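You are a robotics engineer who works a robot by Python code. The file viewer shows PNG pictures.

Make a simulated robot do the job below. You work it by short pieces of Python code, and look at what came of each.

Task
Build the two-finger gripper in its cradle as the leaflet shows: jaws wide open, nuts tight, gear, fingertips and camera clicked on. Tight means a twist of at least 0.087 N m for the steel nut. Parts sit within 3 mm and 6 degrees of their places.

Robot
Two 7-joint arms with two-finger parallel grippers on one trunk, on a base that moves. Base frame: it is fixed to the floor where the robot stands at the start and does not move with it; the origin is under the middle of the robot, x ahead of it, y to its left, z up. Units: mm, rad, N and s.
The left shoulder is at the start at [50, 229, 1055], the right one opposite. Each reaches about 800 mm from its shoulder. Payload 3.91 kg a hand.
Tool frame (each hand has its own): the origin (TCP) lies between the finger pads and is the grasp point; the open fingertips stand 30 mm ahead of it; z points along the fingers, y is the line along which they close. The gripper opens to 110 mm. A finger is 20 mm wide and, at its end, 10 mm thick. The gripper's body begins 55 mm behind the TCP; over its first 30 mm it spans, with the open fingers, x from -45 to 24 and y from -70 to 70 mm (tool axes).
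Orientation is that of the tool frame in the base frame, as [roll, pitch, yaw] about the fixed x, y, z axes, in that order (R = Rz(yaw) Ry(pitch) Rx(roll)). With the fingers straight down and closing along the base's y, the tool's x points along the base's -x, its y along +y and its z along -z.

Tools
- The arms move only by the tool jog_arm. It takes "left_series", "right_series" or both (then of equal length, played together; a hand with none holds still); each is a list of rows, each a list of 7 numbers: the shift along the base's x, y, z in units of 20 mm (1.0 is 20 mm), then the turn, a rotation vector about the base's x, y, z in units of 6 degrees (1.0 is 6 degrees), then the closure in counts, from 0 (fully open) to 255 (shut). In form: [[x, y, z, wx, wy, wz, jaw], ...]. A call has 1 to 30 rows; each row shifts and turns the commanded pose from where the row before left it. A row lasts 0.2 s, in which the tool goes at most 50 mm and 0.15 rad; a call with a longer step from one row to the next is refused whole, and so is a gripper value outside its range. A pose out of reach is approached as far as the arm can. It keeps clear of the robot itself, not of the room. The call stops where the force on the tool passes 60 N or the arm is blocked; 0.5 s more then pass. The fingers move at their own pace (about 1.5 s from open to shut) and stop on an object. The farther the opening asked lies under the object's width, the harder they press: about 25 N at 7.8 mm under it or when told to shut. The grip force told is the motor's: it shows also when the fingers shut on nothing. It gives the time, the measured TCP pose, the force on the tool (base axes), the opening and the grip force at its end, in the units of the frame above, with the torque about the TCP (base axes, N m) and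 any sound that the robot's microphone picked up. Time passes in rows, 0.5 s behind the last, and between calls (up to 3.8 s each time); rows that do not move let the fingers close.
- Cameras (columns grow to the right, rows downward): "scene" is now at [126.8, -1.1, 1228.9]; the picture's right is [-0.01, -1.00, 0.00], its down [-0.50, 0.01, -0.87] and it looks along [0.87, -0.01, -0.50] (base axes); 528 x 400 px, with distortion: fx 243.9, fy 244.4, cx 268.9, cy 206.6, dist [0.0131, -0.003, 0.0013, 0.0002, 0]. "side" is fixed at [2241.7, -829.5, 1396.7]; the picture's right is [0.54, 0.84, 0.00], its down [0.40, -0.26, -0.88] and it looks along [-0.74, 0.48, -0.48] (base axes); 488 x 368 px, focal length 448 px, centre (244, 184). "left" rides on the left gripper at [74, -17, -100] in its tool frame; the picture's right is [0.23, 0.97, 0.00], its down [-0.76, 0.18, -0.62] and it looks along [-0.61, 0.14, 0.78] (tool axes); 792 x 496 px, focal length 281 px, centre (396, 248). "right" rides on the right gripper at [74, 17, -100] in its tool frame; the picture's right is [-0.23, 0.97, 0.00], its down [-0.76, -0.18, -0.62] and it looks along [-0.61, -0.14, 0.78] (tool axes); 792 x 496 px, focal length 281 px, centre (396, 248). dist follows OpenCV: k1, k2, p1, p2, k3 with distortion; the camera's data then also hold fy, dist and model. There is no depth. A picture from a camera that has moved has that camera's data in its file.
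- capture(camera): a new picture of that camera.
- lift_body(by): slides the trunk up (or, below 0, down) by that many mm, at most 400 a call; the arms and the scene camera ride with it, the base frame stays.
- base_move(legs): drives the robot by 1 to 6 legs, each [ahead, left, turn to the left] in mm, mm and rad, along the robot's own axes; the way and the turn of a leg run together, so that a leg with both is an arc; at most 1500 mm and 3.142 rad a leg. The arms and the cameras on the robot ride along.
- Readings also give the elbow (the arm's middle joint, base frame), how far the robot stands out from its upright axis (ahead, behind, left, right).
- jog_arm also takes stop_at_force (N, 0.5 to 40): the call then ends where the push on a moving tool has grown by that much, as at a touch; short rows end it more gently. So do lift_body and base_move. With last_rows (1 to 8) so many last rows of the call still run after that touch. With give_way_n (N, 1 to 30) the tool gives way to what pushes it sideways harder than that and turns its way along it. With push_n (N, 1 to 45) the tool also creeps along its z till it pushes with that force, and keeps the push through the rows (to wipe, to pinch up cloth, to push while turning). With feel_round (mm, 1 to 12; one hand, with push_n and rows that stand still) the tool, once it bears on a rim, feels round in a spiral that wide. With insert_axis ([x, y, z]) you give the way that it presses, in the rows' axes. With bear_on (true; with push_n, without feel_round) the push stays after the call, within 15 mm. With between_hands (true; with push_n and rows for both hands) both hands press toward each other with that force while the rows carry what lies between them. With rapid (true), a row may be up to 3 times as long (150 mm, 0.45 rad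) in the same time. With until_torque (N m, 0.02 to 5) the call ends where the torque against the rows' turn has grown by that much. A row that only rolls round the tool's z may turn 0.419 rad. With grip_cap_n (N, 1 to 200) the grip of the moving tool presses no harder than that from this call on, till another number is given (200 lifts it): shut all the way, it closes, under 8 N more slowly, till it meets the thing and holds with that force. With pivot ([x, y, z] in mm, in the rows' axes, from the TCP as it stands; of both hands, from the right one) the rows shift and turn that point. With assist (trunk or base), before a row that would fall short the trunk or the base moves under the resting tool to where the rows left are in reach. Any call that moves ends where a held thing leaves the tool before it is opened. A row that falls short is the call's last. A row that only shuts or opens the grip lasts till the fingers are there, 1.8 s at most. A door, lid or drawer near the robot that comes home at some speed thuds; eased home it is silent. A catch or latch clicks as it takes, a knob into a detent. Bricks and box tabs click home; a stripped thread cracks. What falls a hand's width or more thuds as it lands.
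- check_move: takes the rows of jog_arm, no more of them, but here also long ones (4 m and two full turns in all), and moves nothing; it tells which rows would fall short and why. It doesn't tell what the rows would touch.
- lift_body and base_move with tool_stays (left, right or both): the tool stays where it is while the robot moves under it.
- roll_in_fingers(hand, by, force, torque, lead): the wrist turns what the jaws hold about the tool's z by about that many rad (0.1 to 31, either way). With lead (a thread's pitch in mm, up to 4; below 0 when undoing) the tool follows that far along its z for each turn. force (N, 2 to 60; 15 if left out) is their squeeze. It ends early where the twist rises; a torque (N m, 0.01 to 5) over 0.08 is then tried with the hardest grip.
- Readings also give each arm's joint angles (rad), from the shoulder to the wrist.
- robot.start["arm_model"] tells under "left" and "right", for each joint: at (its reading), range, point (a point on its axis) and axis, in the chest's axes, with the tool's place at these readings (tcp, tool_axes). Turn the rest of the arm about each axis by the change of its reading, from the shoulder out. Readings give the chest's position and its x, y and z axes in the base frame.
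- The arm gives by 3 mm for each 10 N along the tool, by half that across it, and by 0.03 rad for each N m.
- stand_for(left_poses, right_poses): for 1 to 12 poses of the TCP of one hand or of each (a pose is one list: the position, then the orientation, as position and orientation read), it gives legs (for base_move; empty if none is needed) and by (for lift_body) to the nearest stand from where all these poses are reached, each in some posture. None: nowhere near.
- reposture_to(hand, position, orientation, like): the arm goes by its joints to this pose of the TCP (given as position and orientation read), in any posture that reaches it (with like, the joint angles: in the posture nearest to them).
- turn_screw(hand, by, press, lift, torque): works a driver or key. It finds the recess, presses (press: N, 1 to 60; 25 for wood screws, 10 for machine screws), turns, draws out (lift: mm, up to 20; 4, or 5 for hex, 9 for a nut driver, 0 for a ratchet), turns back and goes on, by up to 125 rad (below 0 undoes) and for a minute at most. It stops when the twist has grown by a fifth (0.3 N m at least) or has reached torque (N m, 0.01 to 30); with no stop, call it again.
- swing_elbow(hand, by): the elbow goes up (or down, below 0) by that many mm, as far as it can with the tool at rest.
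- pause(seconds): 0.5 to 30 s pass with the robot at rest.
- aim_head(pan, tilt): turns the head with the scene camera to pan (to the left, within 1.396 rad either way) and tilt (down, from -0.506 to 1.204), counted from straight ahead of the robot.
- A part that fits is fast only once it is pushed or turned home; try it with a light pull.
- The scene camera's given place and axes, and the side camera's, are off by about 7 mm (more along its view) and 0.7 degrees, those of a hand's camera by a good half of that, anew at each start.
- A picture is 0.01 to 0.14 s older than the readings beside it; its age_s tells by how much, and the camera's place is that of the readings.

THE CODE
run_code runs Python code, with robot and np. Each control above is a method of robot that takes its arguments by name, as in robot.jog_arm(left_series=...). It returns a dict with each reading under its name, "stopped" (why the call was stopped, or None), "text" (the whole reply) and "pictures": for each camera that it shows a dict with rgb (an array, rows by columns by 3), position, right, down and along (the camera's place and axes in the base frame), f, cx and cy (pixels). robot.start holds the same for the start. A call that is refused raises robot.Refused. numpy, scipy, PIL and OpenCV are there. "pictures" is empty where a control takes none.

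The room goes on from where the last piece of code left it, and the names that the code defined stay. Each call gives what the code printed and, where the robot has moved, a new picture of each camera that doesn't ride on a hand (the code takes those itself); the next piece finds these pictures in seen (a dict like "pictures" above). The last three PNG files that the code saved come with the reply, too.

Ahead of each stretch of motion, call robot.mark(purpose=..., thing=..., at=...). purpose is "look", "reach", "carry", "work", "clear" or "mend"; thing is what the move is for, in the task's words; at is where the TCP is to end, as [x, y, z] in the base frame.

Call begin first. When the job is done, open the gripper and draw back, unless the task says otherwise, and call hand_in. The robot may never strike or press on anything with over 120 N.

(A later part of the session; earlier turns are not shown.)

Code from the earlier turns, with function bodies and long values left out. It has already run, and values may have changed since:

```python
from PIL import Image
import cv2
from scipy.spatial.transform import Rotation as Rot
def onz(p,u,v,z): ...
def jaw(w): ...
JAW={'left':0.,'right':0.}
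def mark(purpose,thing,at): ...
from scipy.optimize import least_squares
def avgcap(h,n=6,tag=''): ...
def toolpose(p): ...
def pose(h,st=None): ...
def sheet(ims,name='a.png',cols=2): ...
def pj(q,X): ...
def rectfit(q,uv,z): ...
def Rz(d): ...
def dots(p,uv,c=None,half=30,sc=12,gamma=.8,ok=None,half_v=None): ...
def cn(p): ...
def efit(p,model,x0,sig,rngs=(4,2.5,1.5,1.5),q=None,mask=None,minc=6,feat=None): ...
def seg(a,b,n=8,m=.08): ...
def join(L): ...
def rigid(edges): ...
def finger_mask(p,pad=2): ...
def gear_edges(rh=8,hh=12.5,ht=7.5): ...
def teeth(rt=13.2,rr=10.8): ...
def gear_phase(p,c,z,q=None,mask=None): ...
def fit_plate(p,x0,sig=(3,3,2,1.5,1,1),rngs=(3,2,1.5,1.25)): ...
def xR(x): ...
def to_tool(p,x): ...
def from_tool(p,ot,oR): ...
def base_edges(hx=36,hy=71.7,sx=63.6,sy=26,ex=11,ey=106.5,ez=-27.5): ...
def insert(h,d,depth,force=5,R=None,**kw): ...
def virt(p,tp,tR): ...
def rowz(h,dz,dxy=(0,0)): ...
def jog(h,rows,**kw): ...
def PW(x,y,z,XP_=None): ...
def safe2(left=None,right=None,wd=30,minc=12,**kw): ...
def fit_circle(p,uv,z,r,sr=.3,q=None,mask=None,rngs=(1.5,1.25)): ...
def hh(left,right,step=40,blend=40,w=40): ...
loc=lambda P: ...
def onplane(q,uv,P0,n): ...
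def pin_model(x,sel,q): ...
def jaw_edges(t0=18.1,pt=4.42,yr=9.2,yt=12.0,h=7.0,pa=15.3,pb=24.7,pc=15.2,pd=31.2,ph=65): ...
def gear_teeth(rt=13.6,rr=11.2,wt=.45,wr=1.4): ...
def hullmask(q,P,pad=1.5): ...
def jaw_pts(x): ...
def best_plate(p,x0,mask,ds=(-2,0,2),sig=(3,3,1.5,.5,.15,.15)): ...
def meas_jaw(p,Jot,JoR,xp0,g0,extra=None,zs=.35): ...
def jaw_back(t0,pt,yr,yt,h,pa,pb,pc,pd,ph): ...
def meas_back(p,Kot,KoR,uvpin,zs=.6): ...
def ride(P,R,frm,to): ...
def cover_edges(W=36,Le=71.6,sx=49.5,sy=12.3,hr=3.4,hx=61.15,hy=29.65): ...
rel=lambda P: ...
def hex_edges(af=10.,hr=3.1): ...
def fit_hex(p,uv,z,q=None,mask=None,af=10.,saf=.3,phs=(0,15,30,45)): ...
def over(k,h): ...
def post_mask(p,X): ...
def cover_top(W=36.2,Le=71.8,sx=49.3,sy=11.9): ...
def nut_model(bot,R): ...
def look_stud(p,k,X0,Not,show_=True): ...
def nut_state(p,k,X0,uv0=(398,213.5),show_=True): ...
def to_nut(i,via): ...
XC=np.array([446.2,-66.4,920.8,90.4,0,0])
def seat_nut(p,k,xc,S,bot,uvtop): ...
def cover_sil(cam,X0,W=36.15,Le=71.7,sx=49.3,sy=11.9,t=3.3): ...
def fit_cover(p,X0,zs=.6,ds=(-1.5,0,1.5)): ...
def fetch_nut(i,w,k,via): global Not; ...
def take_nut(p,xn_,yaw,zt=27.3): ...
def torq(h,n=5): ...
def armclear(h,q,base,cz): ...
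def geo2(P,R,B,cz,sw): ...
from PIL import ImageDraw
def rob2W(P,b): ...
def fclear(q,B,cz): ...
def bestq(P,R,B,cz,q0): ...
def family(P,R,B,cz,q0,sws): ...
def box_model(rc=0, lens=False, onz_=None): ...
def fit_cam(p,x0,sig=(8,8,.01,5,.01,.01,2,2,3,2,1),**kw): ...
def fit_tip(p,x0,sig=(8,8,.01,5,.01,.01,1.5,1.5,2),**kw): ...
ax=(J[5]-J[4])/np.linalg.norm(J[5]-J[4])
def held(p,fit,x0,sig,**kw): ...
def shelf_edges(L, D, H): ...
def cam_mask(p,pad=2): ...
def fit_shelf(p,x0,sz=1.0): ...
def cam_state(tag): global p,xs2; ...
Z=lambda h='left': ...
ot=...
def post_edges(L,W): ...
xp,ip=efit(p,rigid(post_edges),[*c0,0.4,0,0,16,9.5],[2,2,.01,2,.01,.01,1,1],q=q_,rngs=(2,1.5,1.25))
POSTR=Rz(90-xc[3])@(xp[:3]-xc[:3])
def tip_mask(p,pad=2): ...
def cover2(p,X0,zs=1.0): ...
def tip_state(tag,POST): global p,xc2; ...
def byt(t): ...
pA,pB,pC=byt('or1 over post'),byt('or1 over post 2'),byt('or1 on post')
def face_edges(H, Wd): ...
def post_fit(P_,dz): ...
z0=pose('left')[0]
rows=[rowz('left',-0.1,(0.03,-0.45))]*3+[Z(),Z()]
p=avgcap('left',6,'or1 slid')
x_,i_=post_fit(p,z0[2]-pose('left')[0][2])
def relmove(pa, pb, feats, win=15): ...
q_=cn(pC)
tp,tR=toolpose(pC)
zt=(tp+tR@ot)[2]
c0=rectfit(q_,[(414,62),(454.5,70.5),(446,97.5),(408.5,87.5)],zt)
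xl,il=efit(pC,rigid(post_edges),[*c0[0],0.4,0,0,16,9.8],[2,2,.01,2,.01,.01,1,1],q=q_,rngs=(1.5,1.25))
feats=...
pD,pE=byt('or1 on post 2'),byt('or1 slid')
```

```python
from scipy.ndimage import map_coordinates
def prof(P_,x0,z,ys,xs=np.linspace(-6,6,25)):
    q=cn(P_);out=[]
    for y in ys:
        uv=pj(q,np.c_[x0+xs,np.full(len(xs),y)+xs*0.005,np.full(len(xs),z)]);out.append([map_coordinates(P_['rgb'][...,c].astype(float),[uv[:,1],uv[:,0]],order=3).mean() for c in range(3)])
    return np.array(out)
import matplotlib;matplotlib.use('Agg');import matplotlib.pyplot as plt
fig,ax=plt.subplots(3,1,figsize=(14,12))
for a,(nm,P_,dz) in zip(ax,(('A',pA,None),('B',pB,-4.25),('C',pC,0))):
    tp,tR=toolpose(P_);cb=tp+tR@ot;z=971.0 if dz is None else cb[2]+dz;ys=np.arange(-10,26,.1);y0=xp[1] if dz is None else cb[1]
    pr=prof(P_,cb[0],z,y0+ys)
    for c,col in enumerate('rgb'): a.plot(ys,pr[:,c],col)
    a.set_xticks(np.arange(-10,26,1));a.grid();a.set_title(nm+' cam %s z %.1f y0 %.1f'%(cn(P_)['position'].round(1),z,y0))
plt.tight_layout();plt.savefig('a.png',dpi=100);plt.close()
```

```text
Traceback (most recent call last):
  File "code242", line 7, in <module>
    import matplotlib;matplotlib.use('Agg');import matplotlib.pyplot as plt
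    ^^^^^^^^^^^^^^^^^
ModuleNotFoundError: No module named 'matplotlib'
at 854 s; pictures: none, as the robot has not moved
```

```python
def plot(curves,name='a.png',W=1700,H=420):
    im=Image.new('RGB',(W,H*len(curves)),'white');d=ImageDraw.Draw(im)
    for k,(t,xs,pr) in enumerate(curves):
        X=lambda x:(x-xs[0])/(xs[-1]-xs[0])*(W-20)+10
        for x in range(int(np.ceil(xs[0])),int(xs[-1])+1): d.line([(X(x),k*H+15),(X(x),k*H+H-15)],fill=(220,220,220));d.text((X(x)-4,k*H+H-14),str(x),fill='black')
        for c,col in enumerate(('red','green','blue')): d.line([(X(x),k*H+H-15-v/255*(H-30)) for x,v in zip(xs,pr[:,c])],fill=col)
        d.text((10,k*H+2),t,fill='black')
    im.save(name)
cur=[]
for nm,P_,dz in(('A',pA,None),('B',pB,-4.25),('C',pC,0),('E',pE,0)):
    tp,tR=toolpose(P_);cb=tp+tR@ot;z=971.0 if dz is None else cb[2]+dz;ys=np.arange(-8,28,.1);y0=xp[1] if dz is None else cb[1]
    cur.append((nm+' cam %s z %.1f y0 %.1f'%(cn(P_)['position'].round(1),z,y0),ys,prof(P_,cb[0],z,y0+ys)));print(cur[-1][0])
plot(cur)
```

```text
A cam [ 427.2   -0.8 1120.2] z 971.0 y0 -90.6
B cam [ 427.3    1.2 1100.2] z 972.5 y0 -92.3
C cam [ 427.8    0.9 1095.3] z 971.7 y0 -92.4
E cam [ 428.5    0.4 1095.8] z 972.3 y0 -92.9
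at 854 s; pictures: a.png
```

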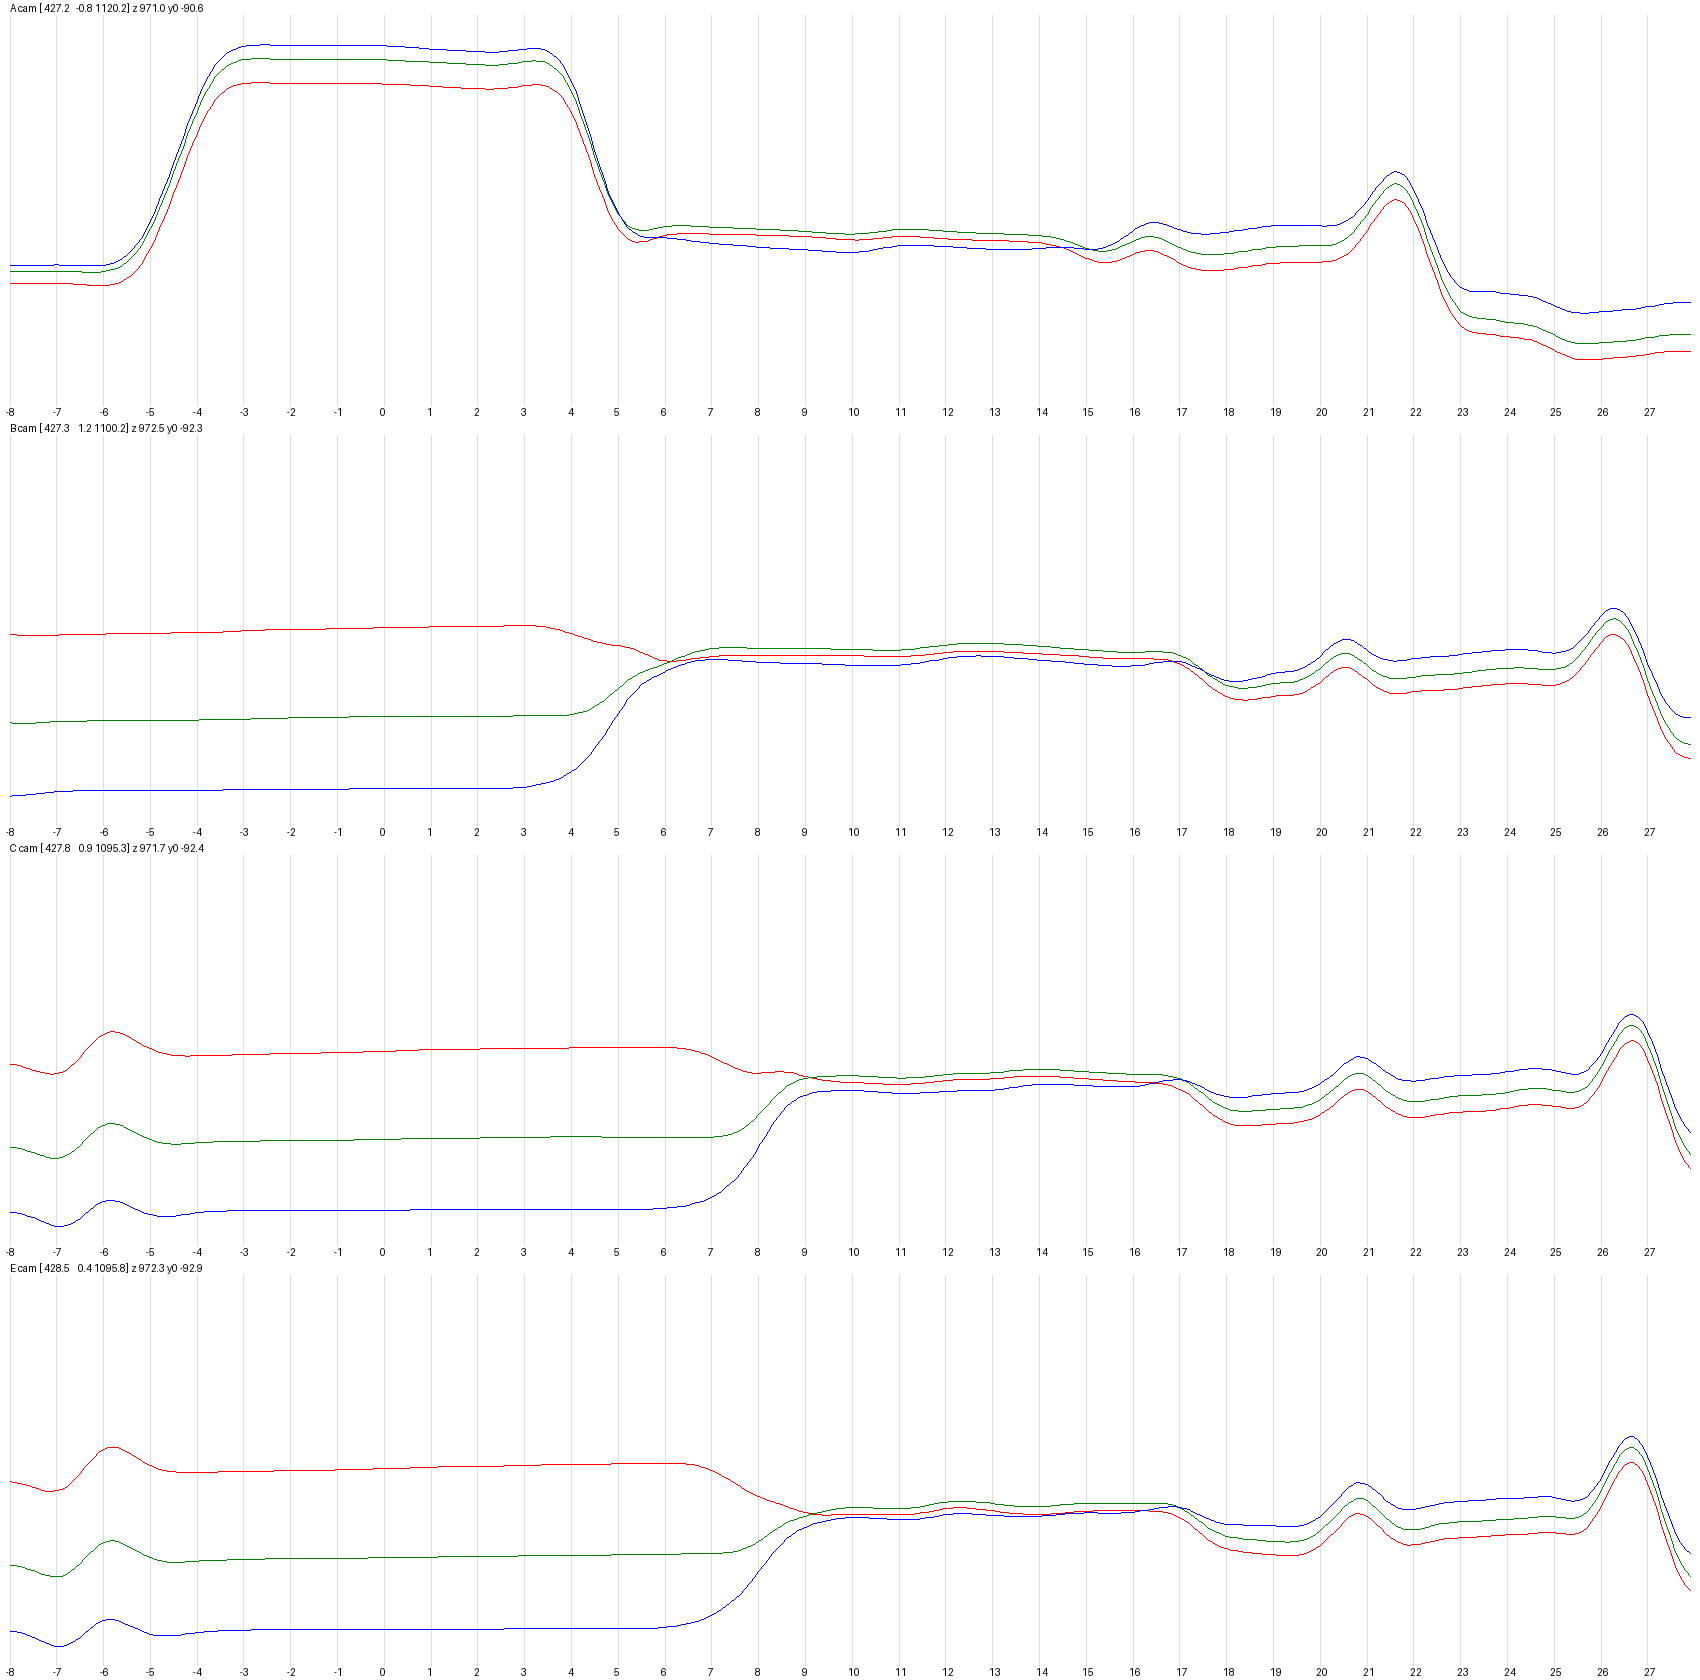

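```python
z0=pose('left')[0]
rows=[rowz('left',0,(-0.3,0.7)),rowz('left',0,(-0.3,0.7))]+[rowz('left',-1.0)]*5+[rowz('left',-2.5)]*7
r=jog('left',rows,stop_at_force=12);print('went',(pose('left')[0]-z0).round(2))
tip_state('or1 on post 3',POSTR)
if z0[2]-pose('left')[0][2]<4:
    x,e=relmove(pC,p,feats[:8]+feats[11:]);print('rel C',x.round(2))
    tp,tR=toolpose(p);cb=tp+tR@ot;ys=np.arange(-8,28,.1);plot([('F',ys,prof(p,cb[0],cb[2],cb[1]+ys))],name='b.png')
```

```text
left pos [445.7 -86.7 994.7] ypr [-90.22  10.37   0.15] F [ 0.4 -0.6  3.7] T [ 0.13 -0.12 -0.06] w 22.7 gf 25.2 elb [ 566.  117. 1398.] q [-0.815, 2.229, 0.204, 2.061, -1.648, 0.627, -2.29]
t 857.4 stopped stopped in row 14 (left hand): the force on the tool changed by as much as was asked; the commanded pose now lies on the row's line, as far along as the tool got base [ 77.58 280.7   -1.49] chest z 1280.7 {"left joints allow a turn about the tool's z of": [0.698, -5.236], 'heard': 'snap', 'stopped in row 14 (left hand)': "the force on the tool changed by as much as was asked; the commanded pose now lies on the row's line, as far along as the tool got"}
went [ -1.36   0.59 -17.15]
fit [445.26 -92.5  955.29   0.14   0.13  -1.06  22.39  16.05  21.84] 38 56 0.21 in tool [ 2.02 -0.16 39.48]
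cover [444.95 -69.65 918.47  90.41   0.    -0.01] 73 0.12 post top - tip bottom [ 0.22 -2.68 15.87]
at 857 s; pictures: scene, side, a.png
```

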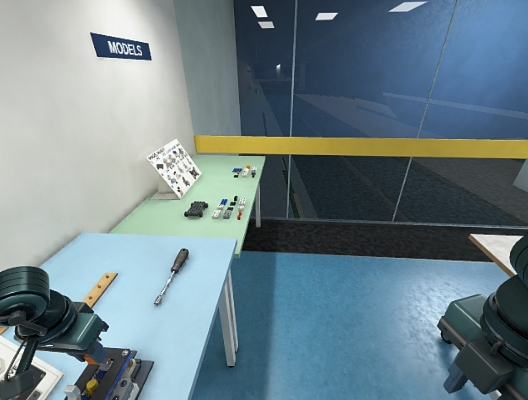

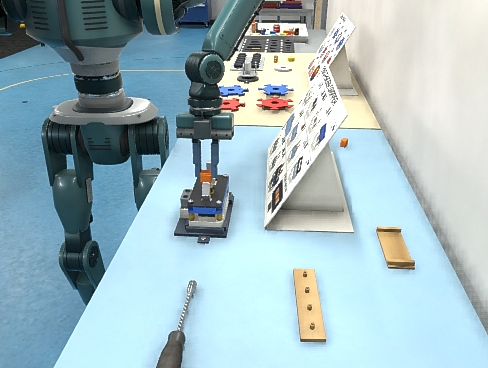

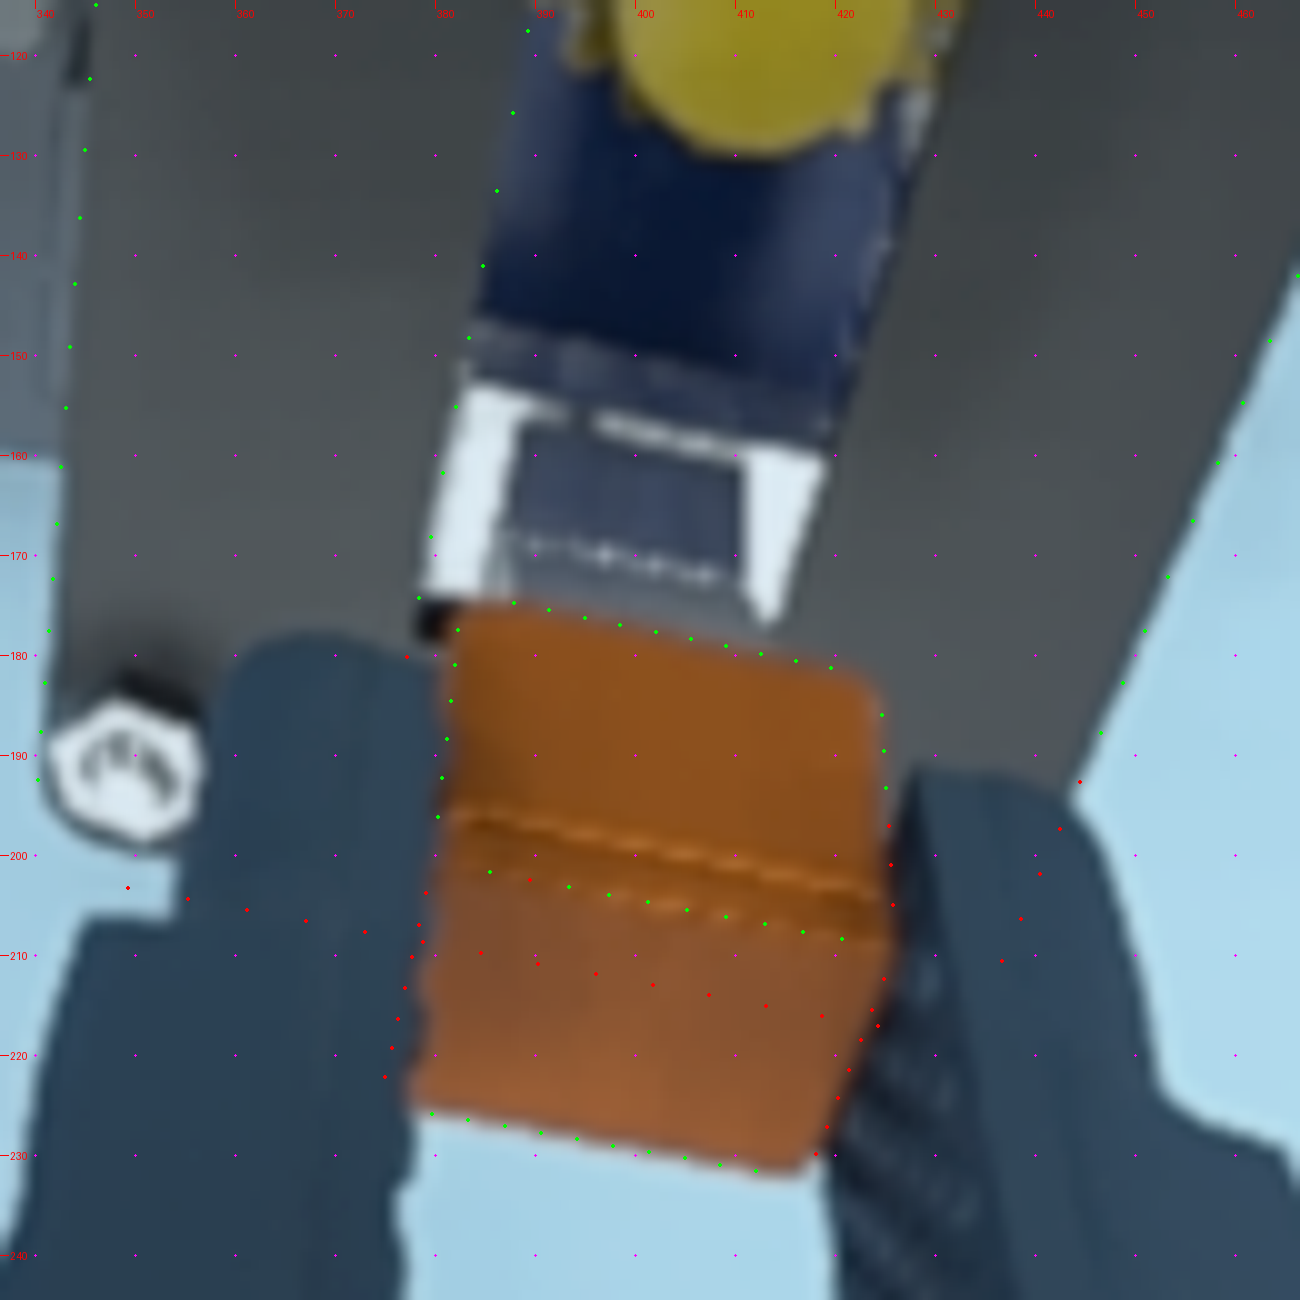

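```python
z0=pose('left')[0][2];pS=p
r=jog('left',[rowz('left',0.9),rowz('left',0.8),rowz('left',0.7),Z(),Z(),Z()])
print('rose',pose('left')[0][2]-z0)
tip_state('or1 pull',POSTR)
```

```text
left pos [446.3 -86.3 996.4] ypr [-90.27  10.2   -0.03] F [ 0.  -0.4 -5.2] T [0.02 0.03 0.  ] w 22.7 gf 24.8 elb [ 565.  119. 1398.] q [-0.808, 2.224, 0.202, 2.065, -1.639, 0.628, -2.297]
t 858.6 stopped None base [ 77.66 280.76  -1.49] chest z 1280.7 {'left_mean force': [0.73, -0.21, -4.5], 'right_mean force': [-0.07, 0.09, -0.18], "left joints allow a turn about the tool's z of": [0.698, -5.236]}
rose 1.8555462733776267
fit [444.27 -91.32 957.13  -0.13   0.25  -1.02  22.39  16.07  21.83] 39 56 0.2 in tool [ 2.03 -0.44 39.46]
cover [444.27 -69.24 919.79  90.52  -0.01  -0.02] 73 0.12 post top - tip bottom [ 0.57 -3.44 15.36]
at 859 s; pictures: scene, side, a.png
```

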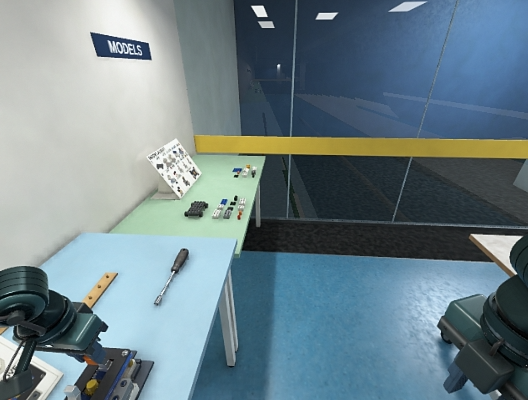

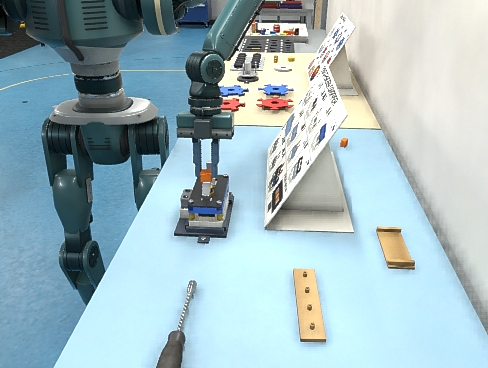

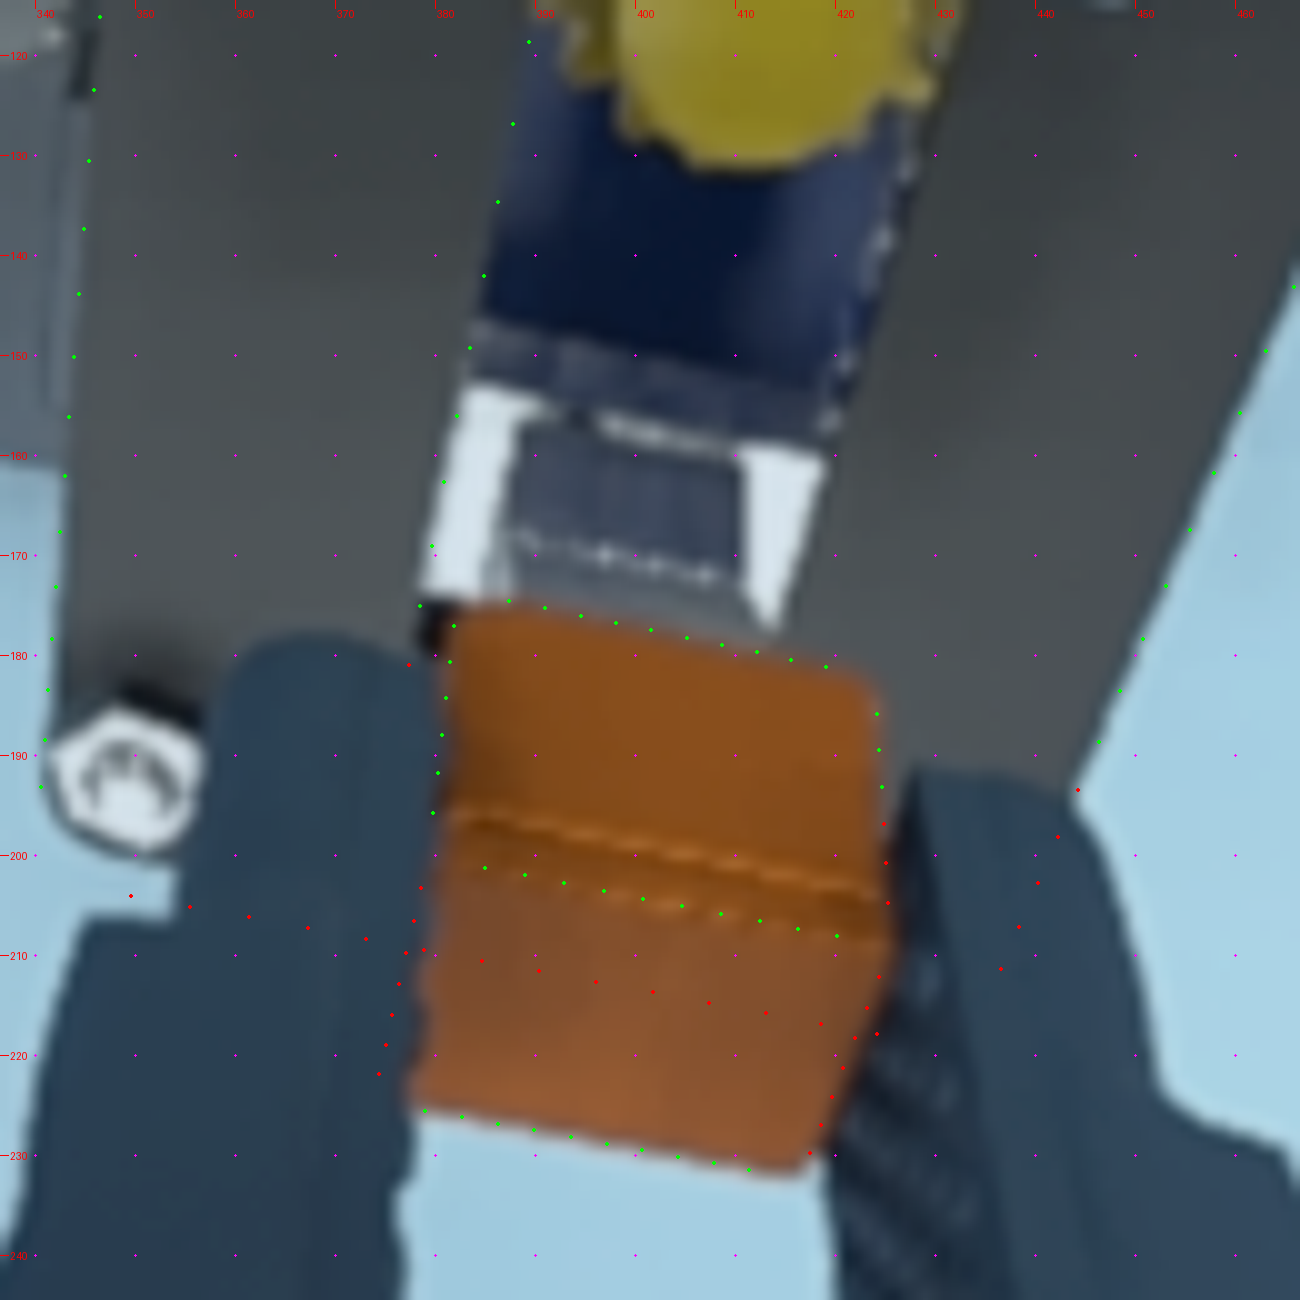

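```python
r=jog('left',[rowz('left',-0.8),rowz('left',-0.7)])
p0,R0=pose('left');mark('clear','fingertip',p0+[0,0,45])
JAW['left']=jaw(34)
r=jog('left',[Z(),Z()]+[rowz('left',5),rowz('left',12),rowz('left',16),rowz('left',12)])
p=avgcap('left',6,'or1 done');q_=cn(p)
xc,ic=fit_cover(p,XC,zs=1.0);print('cover',xc.round(2),ic['n'],ic['mad'])
sheet([dots(p,ic['uv'],c=(405,105),half=100,sc=8,ok=ic['ok'])])
```

```text
left pos [445.4 -87.  995.3] ypr [-90.27  10.31   0.09] F [ 0.1  1.1 -0.8] T [ 0.02 -0.02 -0.02] w 22.7 gf 24.7 elb [ 567.  122. 1400.] q [-0.812, 2.227, 0.204, 2.063, -1.644, 0.627, -2.292]
t 859.3 stopped None base [ 77.58 280.7   -1.49] chest z 1280.8 {"left joints allow a turn about the tool's z of": [0.698, -5.236]}
left pos [ 446.   -86.6 1039.1] ypr [-89.7   10.43  -0.03] F [-0.9  0.2  0.8] T [ 0.03  0.01 -0.02] w 34.5 gf 0.0 elb [ 567.  144. 1415.] q [-0.644, 2.194, 0.183, 2.105, -1.518, 0.733, -2.386]
t 861.2 stopped None base [ 77.66 280.76  -1.49] chest z 1280.8 {"left joints allow a turn about the tool's z of": [0.524, -5.585]}
cover [445.02 -69.38 919.19  90.53   0.     0.  ] 75 0.12
at 861 s; pictures: scene, side, a.png
```

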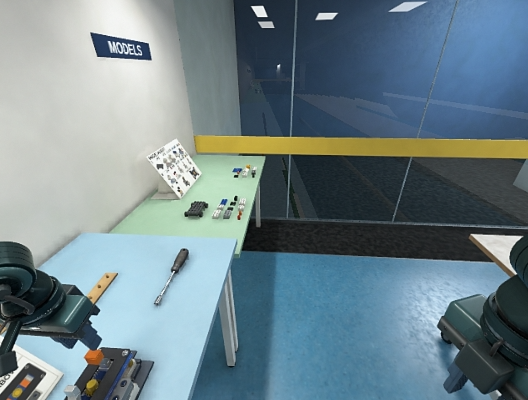

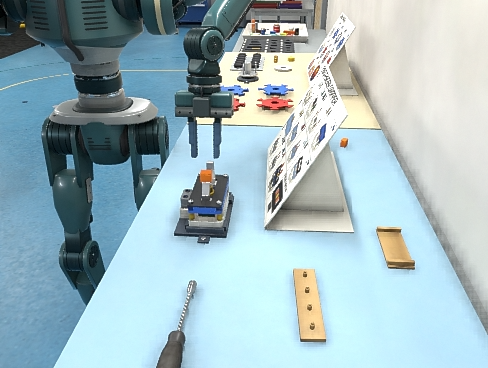

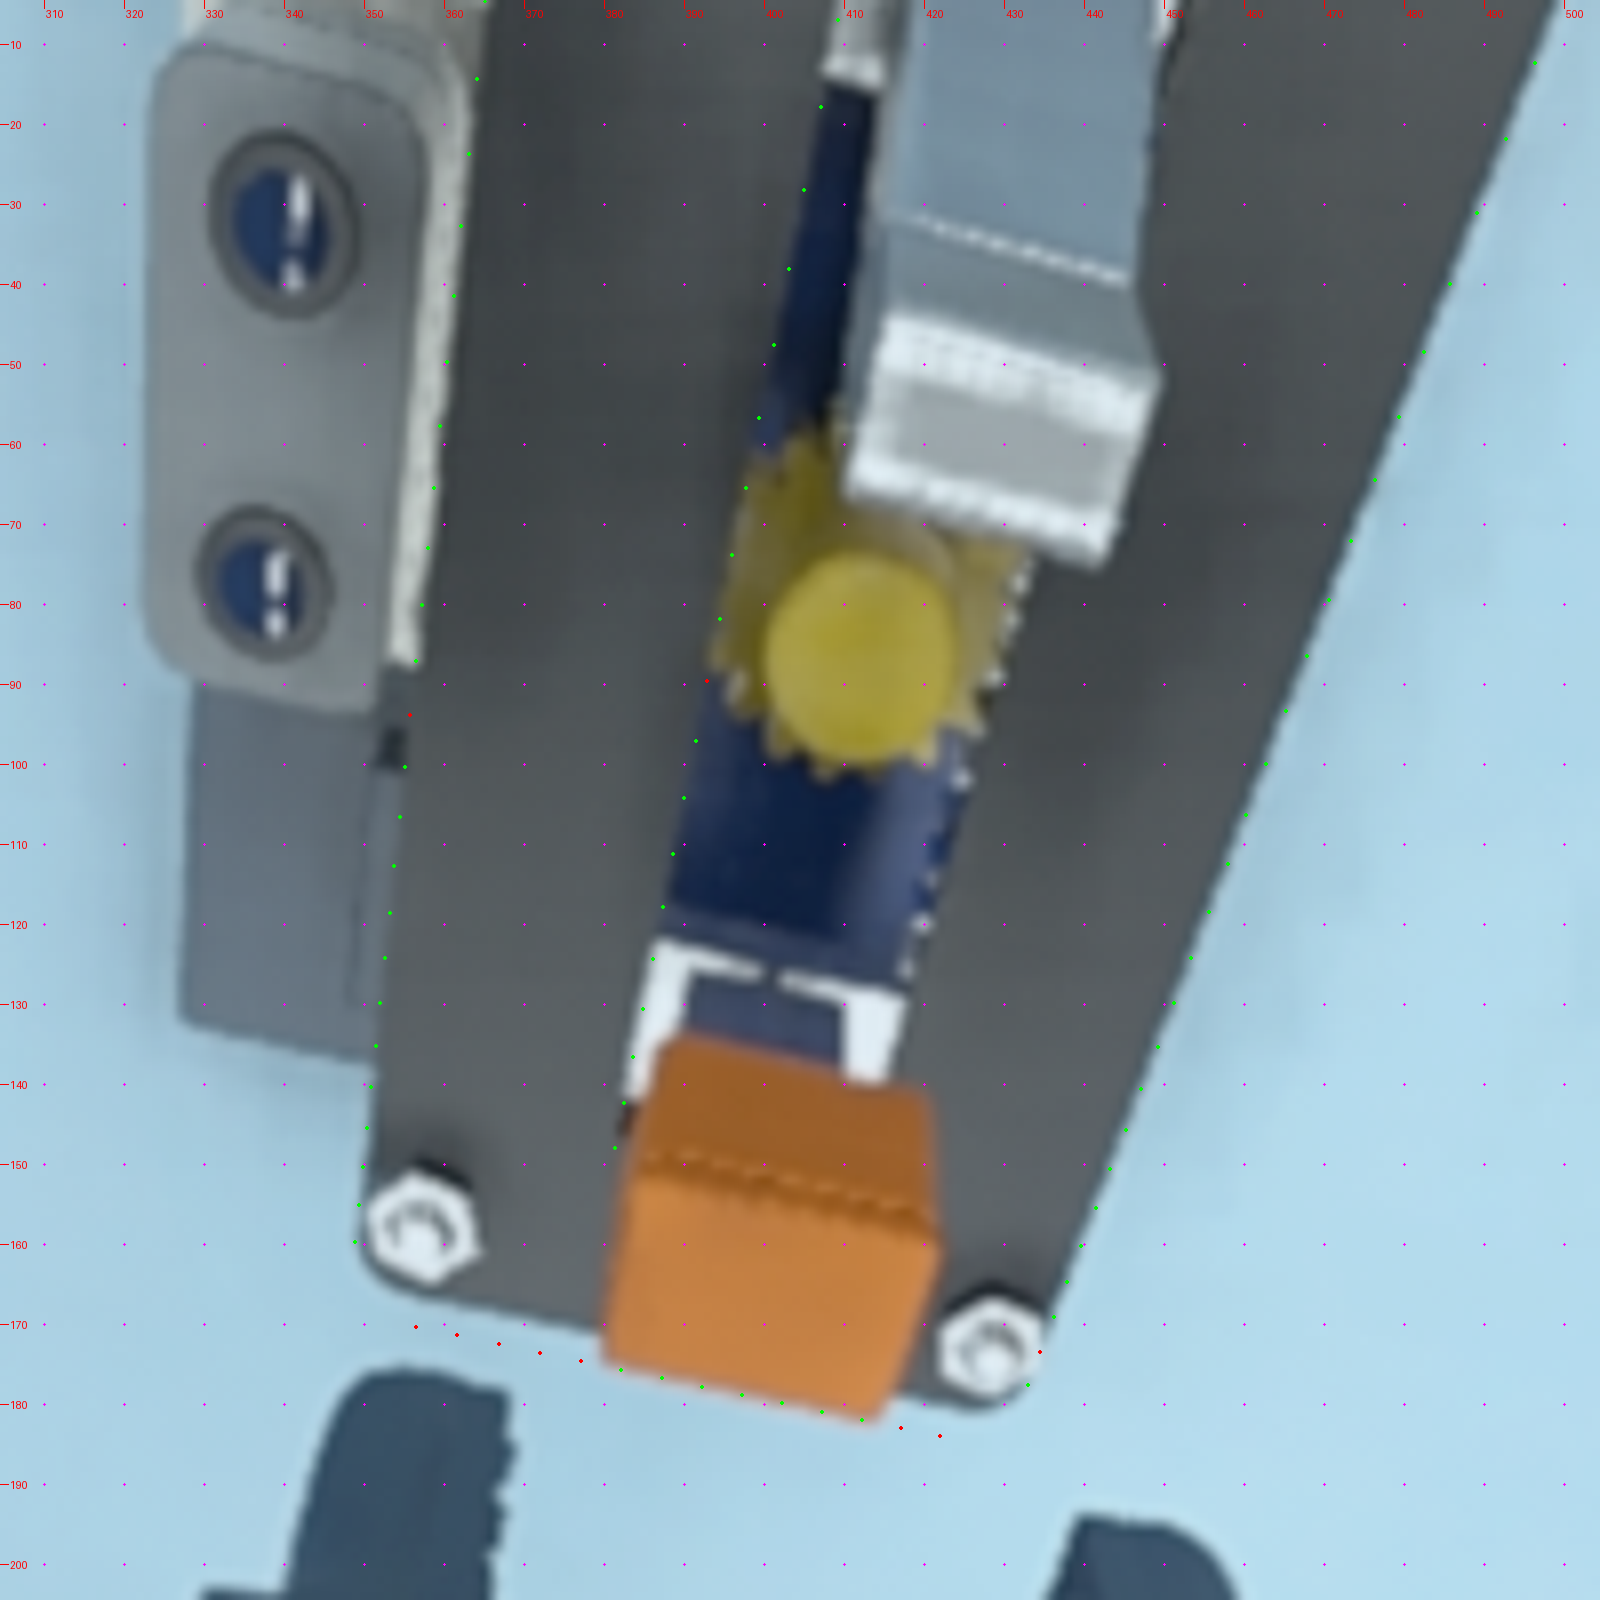

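```python
def cover3(p,X0,tips,zs=1.0):
    q=cn(p);ms=[finger_mask(p,2.5),post_mask(p,X0)]+[hullmask(q,np.array([(a*12,b*10,h) for a in(-1,1) for b in(-1,1) for h in(0,24)])+t,2) for t in tips]
    out=[];E=cover_sil(q['position'],X0)
    for dx in(-1.5,0,1.5):
        for dy in(-1.5,0,1.5):
            x,i=efit(p,rigid(lambda:E),X0+[dx,dy,0,0,0,0],[2,2,zs,.4,.1,.1],q=q,rngs=(2,1.5,1.25),mask=lambda U:np.all([m(U) for m in ms],0),minc=4);out.append((i['n']-60*i['mad'],x,i))
    out.sort(key=lambda o:-o[0]);return out[0][1],out[0][2]
xc,ic=cover3(p,np.array([445,-65,919.2,90.5,0,0]),[np.array([445.5,-91.5,954])]);print('cover',xc.round(2),ic['n'],ic['mad'])
rel=lambda P,xc:(Rz(90-xc[3])@(np.array(P[:3])-xc[:3])).round(2)
xt,it=fit_tip(p,[445.5,-91.5,xc[2]+35.5,0.4,0,0,22.4,16,21.8],sig=(3,3,1.5,3,.5,.5,.1,.1,.1),rngs=(3,2,1.5,1.25));print('tip',xt.round(2),it['n'],it['mad'],rel(xt,xc))
zt=xc[2]+52.7;c0=rectfit(q_,[(415.5,43),(449.5,51),(442.5,75.5),(409.7,66.5)],zt);print(c0)
xl,il=efit(p,rigid(post_edges),[*c0[0],0.4,0,0,16,9.2],[2,2,.01,2,.01,.01,1,1],q=q_,rngs=(1.5,1.25));print('left post',xl.round(2),rel(xl,xc))
print('right block inner edge',rel(onz(q_,401.5,125,xc[2]-1),xc),'outer',rel(onz(q_,383,142.3,xc[2]-1),xc),'left block inner',rel(onz(q_,411,15,xc[2]-1),xc))
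sheet([dots(p,np.vstack([ic['uv'],it['uv'],il['uv']]),c=(405,105),half=100,sc=8)])
```

```text
cover [445.   -65.91 919.    90.54  -0.     0.  ] 68 0.12
tip [444.48 -91.15 957.06   0.48  -0.03  -0.4   22.42  16.07  21.81] 56 0.24 [ -0.75 -25.23  38.06]
(array([445.01, -36.1 , 971.7 ]), np.float64(16.1), np.float64(9.8), np.float64(1.4), np.float64(-89.3))
left post [445.05 -35.95 971.7   -0.51  -0.    -0.    16.03   8.67] [ 0.34 29.95 52.7 ]
right block inner edge [ -0.61 -28.67  -1.  ] outer [-11.53 -45.44  -1.  ] left block inner [-10.    34.65  -1.  ]
at 861 s; pictures: a.png
```

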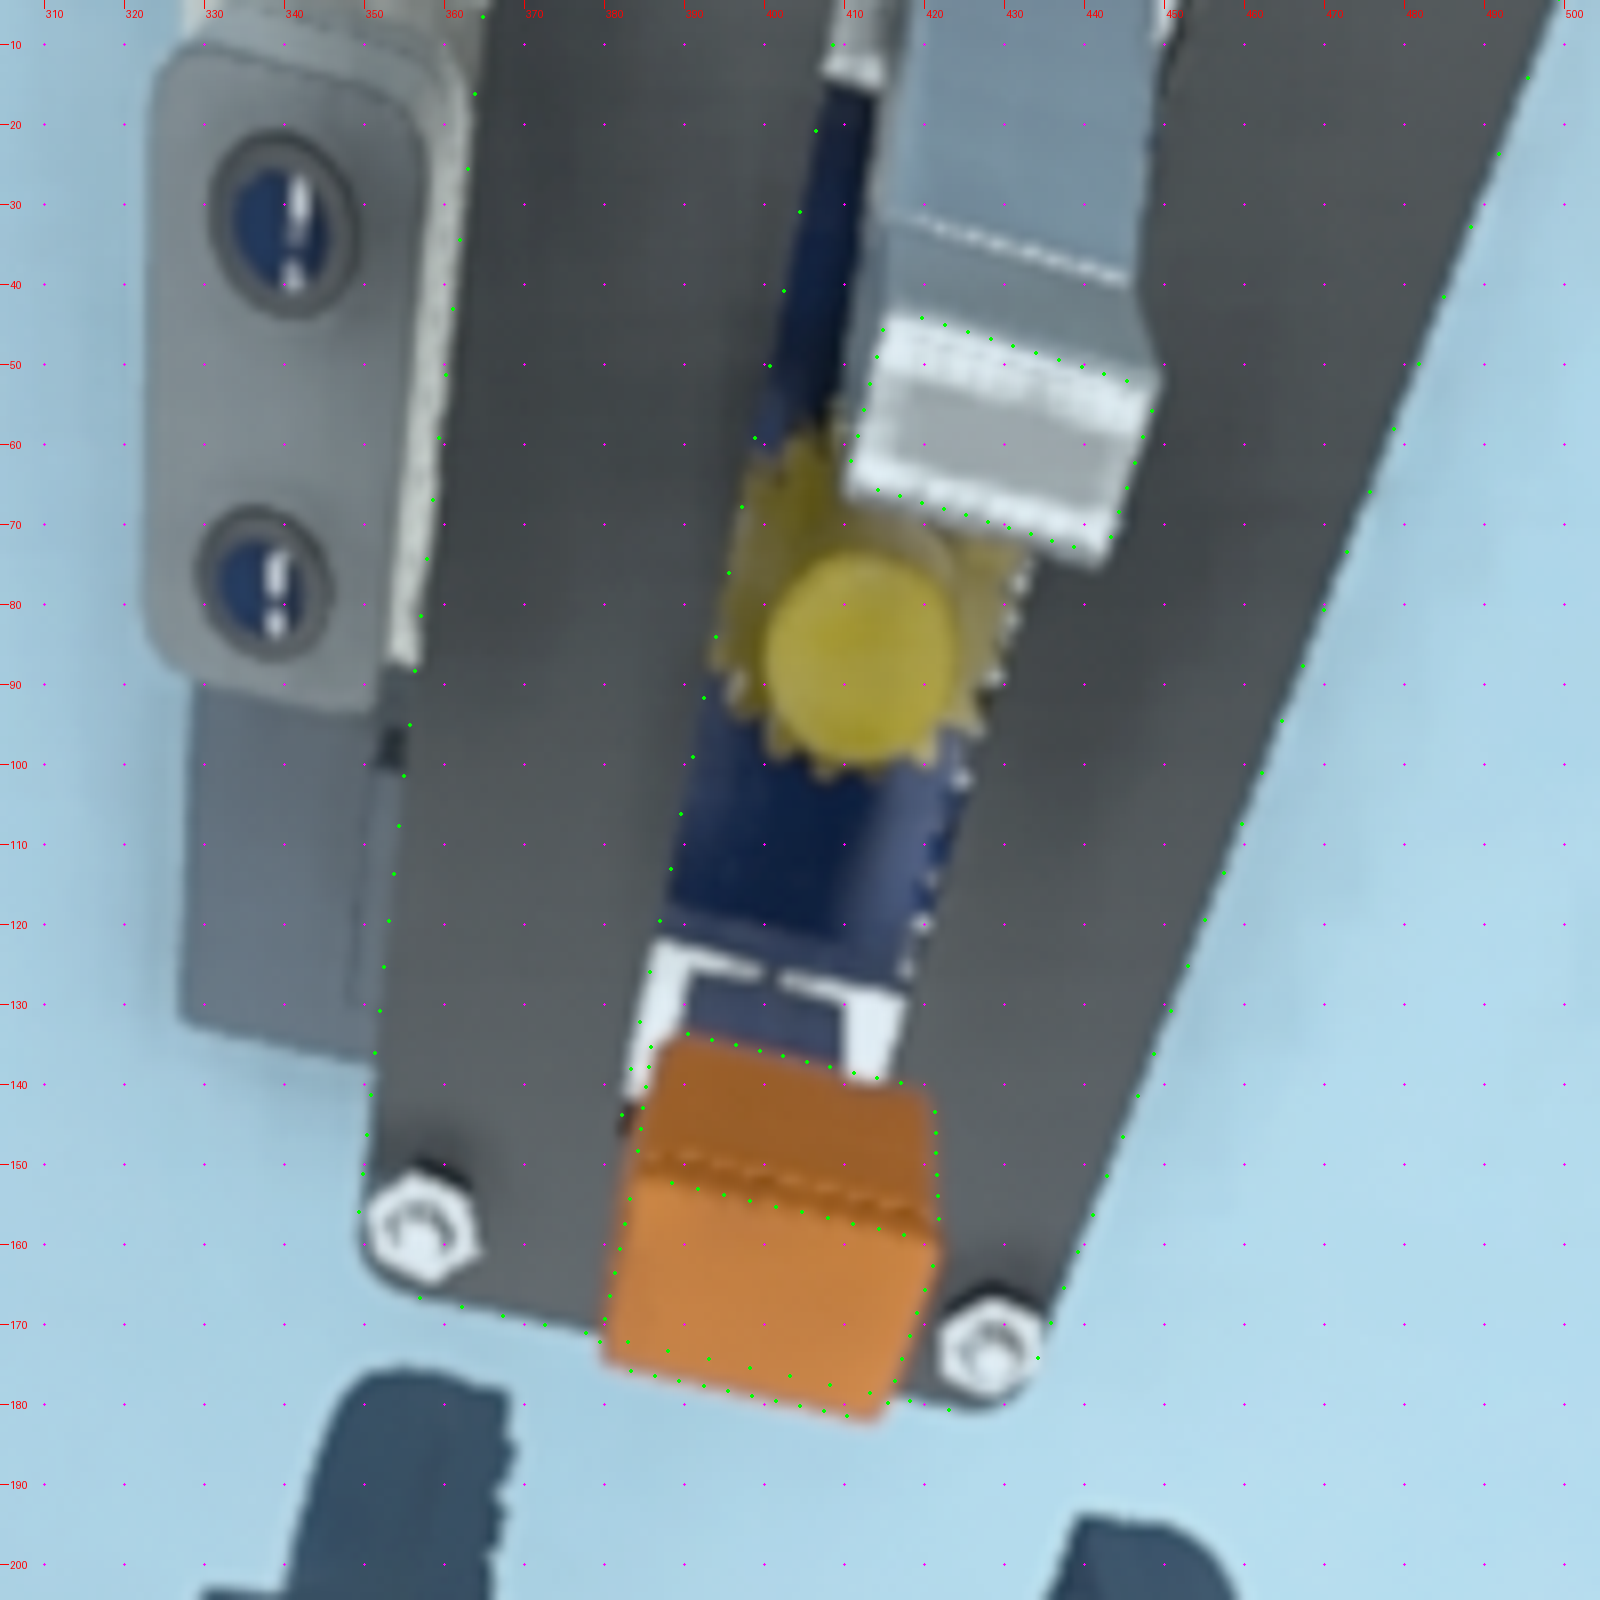

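```python
ims=[]
for t in('after nuts','nr_hover'):
    P_=byt(t);q=cn(P_);x,i=fit_cover(P_,XC,zs=1.5);print(t,x.round(2),i['n'],i['mad'],q['position'].round(0))
    def rect(P_,x,z,S=9,ext=(80,45)):
        q=cn(P_);yy,xx=np.meshgrid(np.arange(ext[0],-ext[0],-1/S),np.arange(ext[1],-ext[1],-1/S));Pw=np.c_[xx.ravel(),yy.ravel(),np.full(xx.size,z)]@Rz(x[3]-90).T+x[:3]
        uv=pj(q,Pw).astype(np.float32);im=cv2.remap(P_['rgb'],uv[:,0].reshape(xx.shape),uv[:,1].reshape(xx.shape),cv2.INTER_CUBIC);im=Image.fromarray((255*(im/255.)**.8).astype(np.uint8));d=ImageDraw.Draw(im)
        for y in(-61.15,-49.5,-46,-31,-26.05,-21,0,21,26.05,31,46,49.5,61.15):
            X=(ext[0]-y)*S;d.line([(X,0),(X,im.height)],fill=(255,0,0) if abs(y) in(46,26.05) else (0,255,0));d.text((X+2,2),str(y),fill='red')
        return im
    ims+=[rect(P_,x,-1.0,ext=(75,22))]
    ims+=[rect(P_,x,52.7,ext=(75,14))]
sheet(ims,cols=1)
```

```text
after nuts [445.92 -66.62 920.94  90.51  -0.04  -0.01] 107 0.18 [ 469. -173. 1146.]
nr_hover [445.75 -66.72 922.37  90.45   0.01  -0.04] 92 0.23 [ 486. -156. 1059.]
at 861 s; pictures: a.png
```

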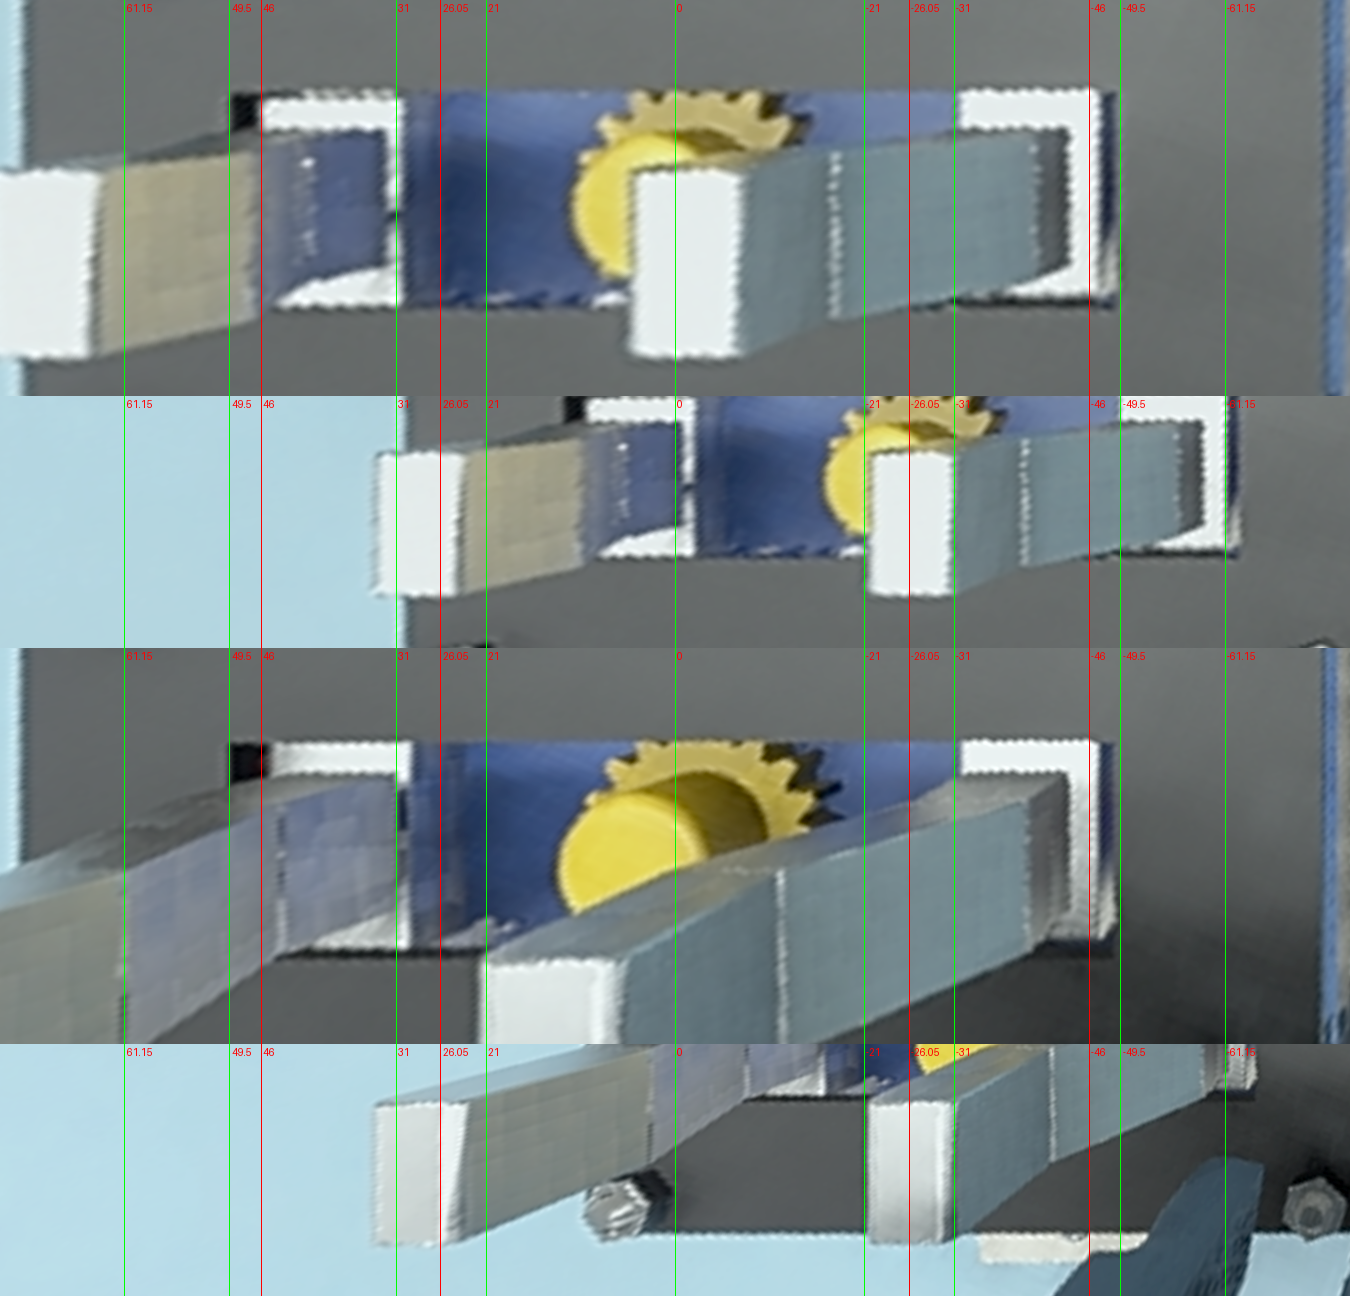

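```python
ims=[]
for t,tips in(('or1 over post',[]),('or1 done',[np.array([445.5,-91.5,954])])):
    P_=byt(t);x,i=cover3(P_,np.array([445.4,-65.3,918.7,90.5,0,0]),tips);print(t,x.round(2),i['n'],i['mad'],cn(P_)['position'].round(1))
    ims+=[rect(P_,x,-4.2,ext=(75,16)),rect(P_,x,52.7,ext=(75,14)),rect(P_,x,-15,ext=(75,65)).crop((0,(65+36)*9,1350,130*9))]
sheet(ims,cols=1)
```

```text
or1 over post [445.89 -65.2  918.11  90.51  -0.    -0.01] 80 0.11 [ 427.2   -0.8 1120.2]
or1 done [445.   -65.99 918.94  90.53  -0.01   0.  ] 68 0.11 [ 426.4    2.3 1123.5]
at 861 s; pictures: a.png
```

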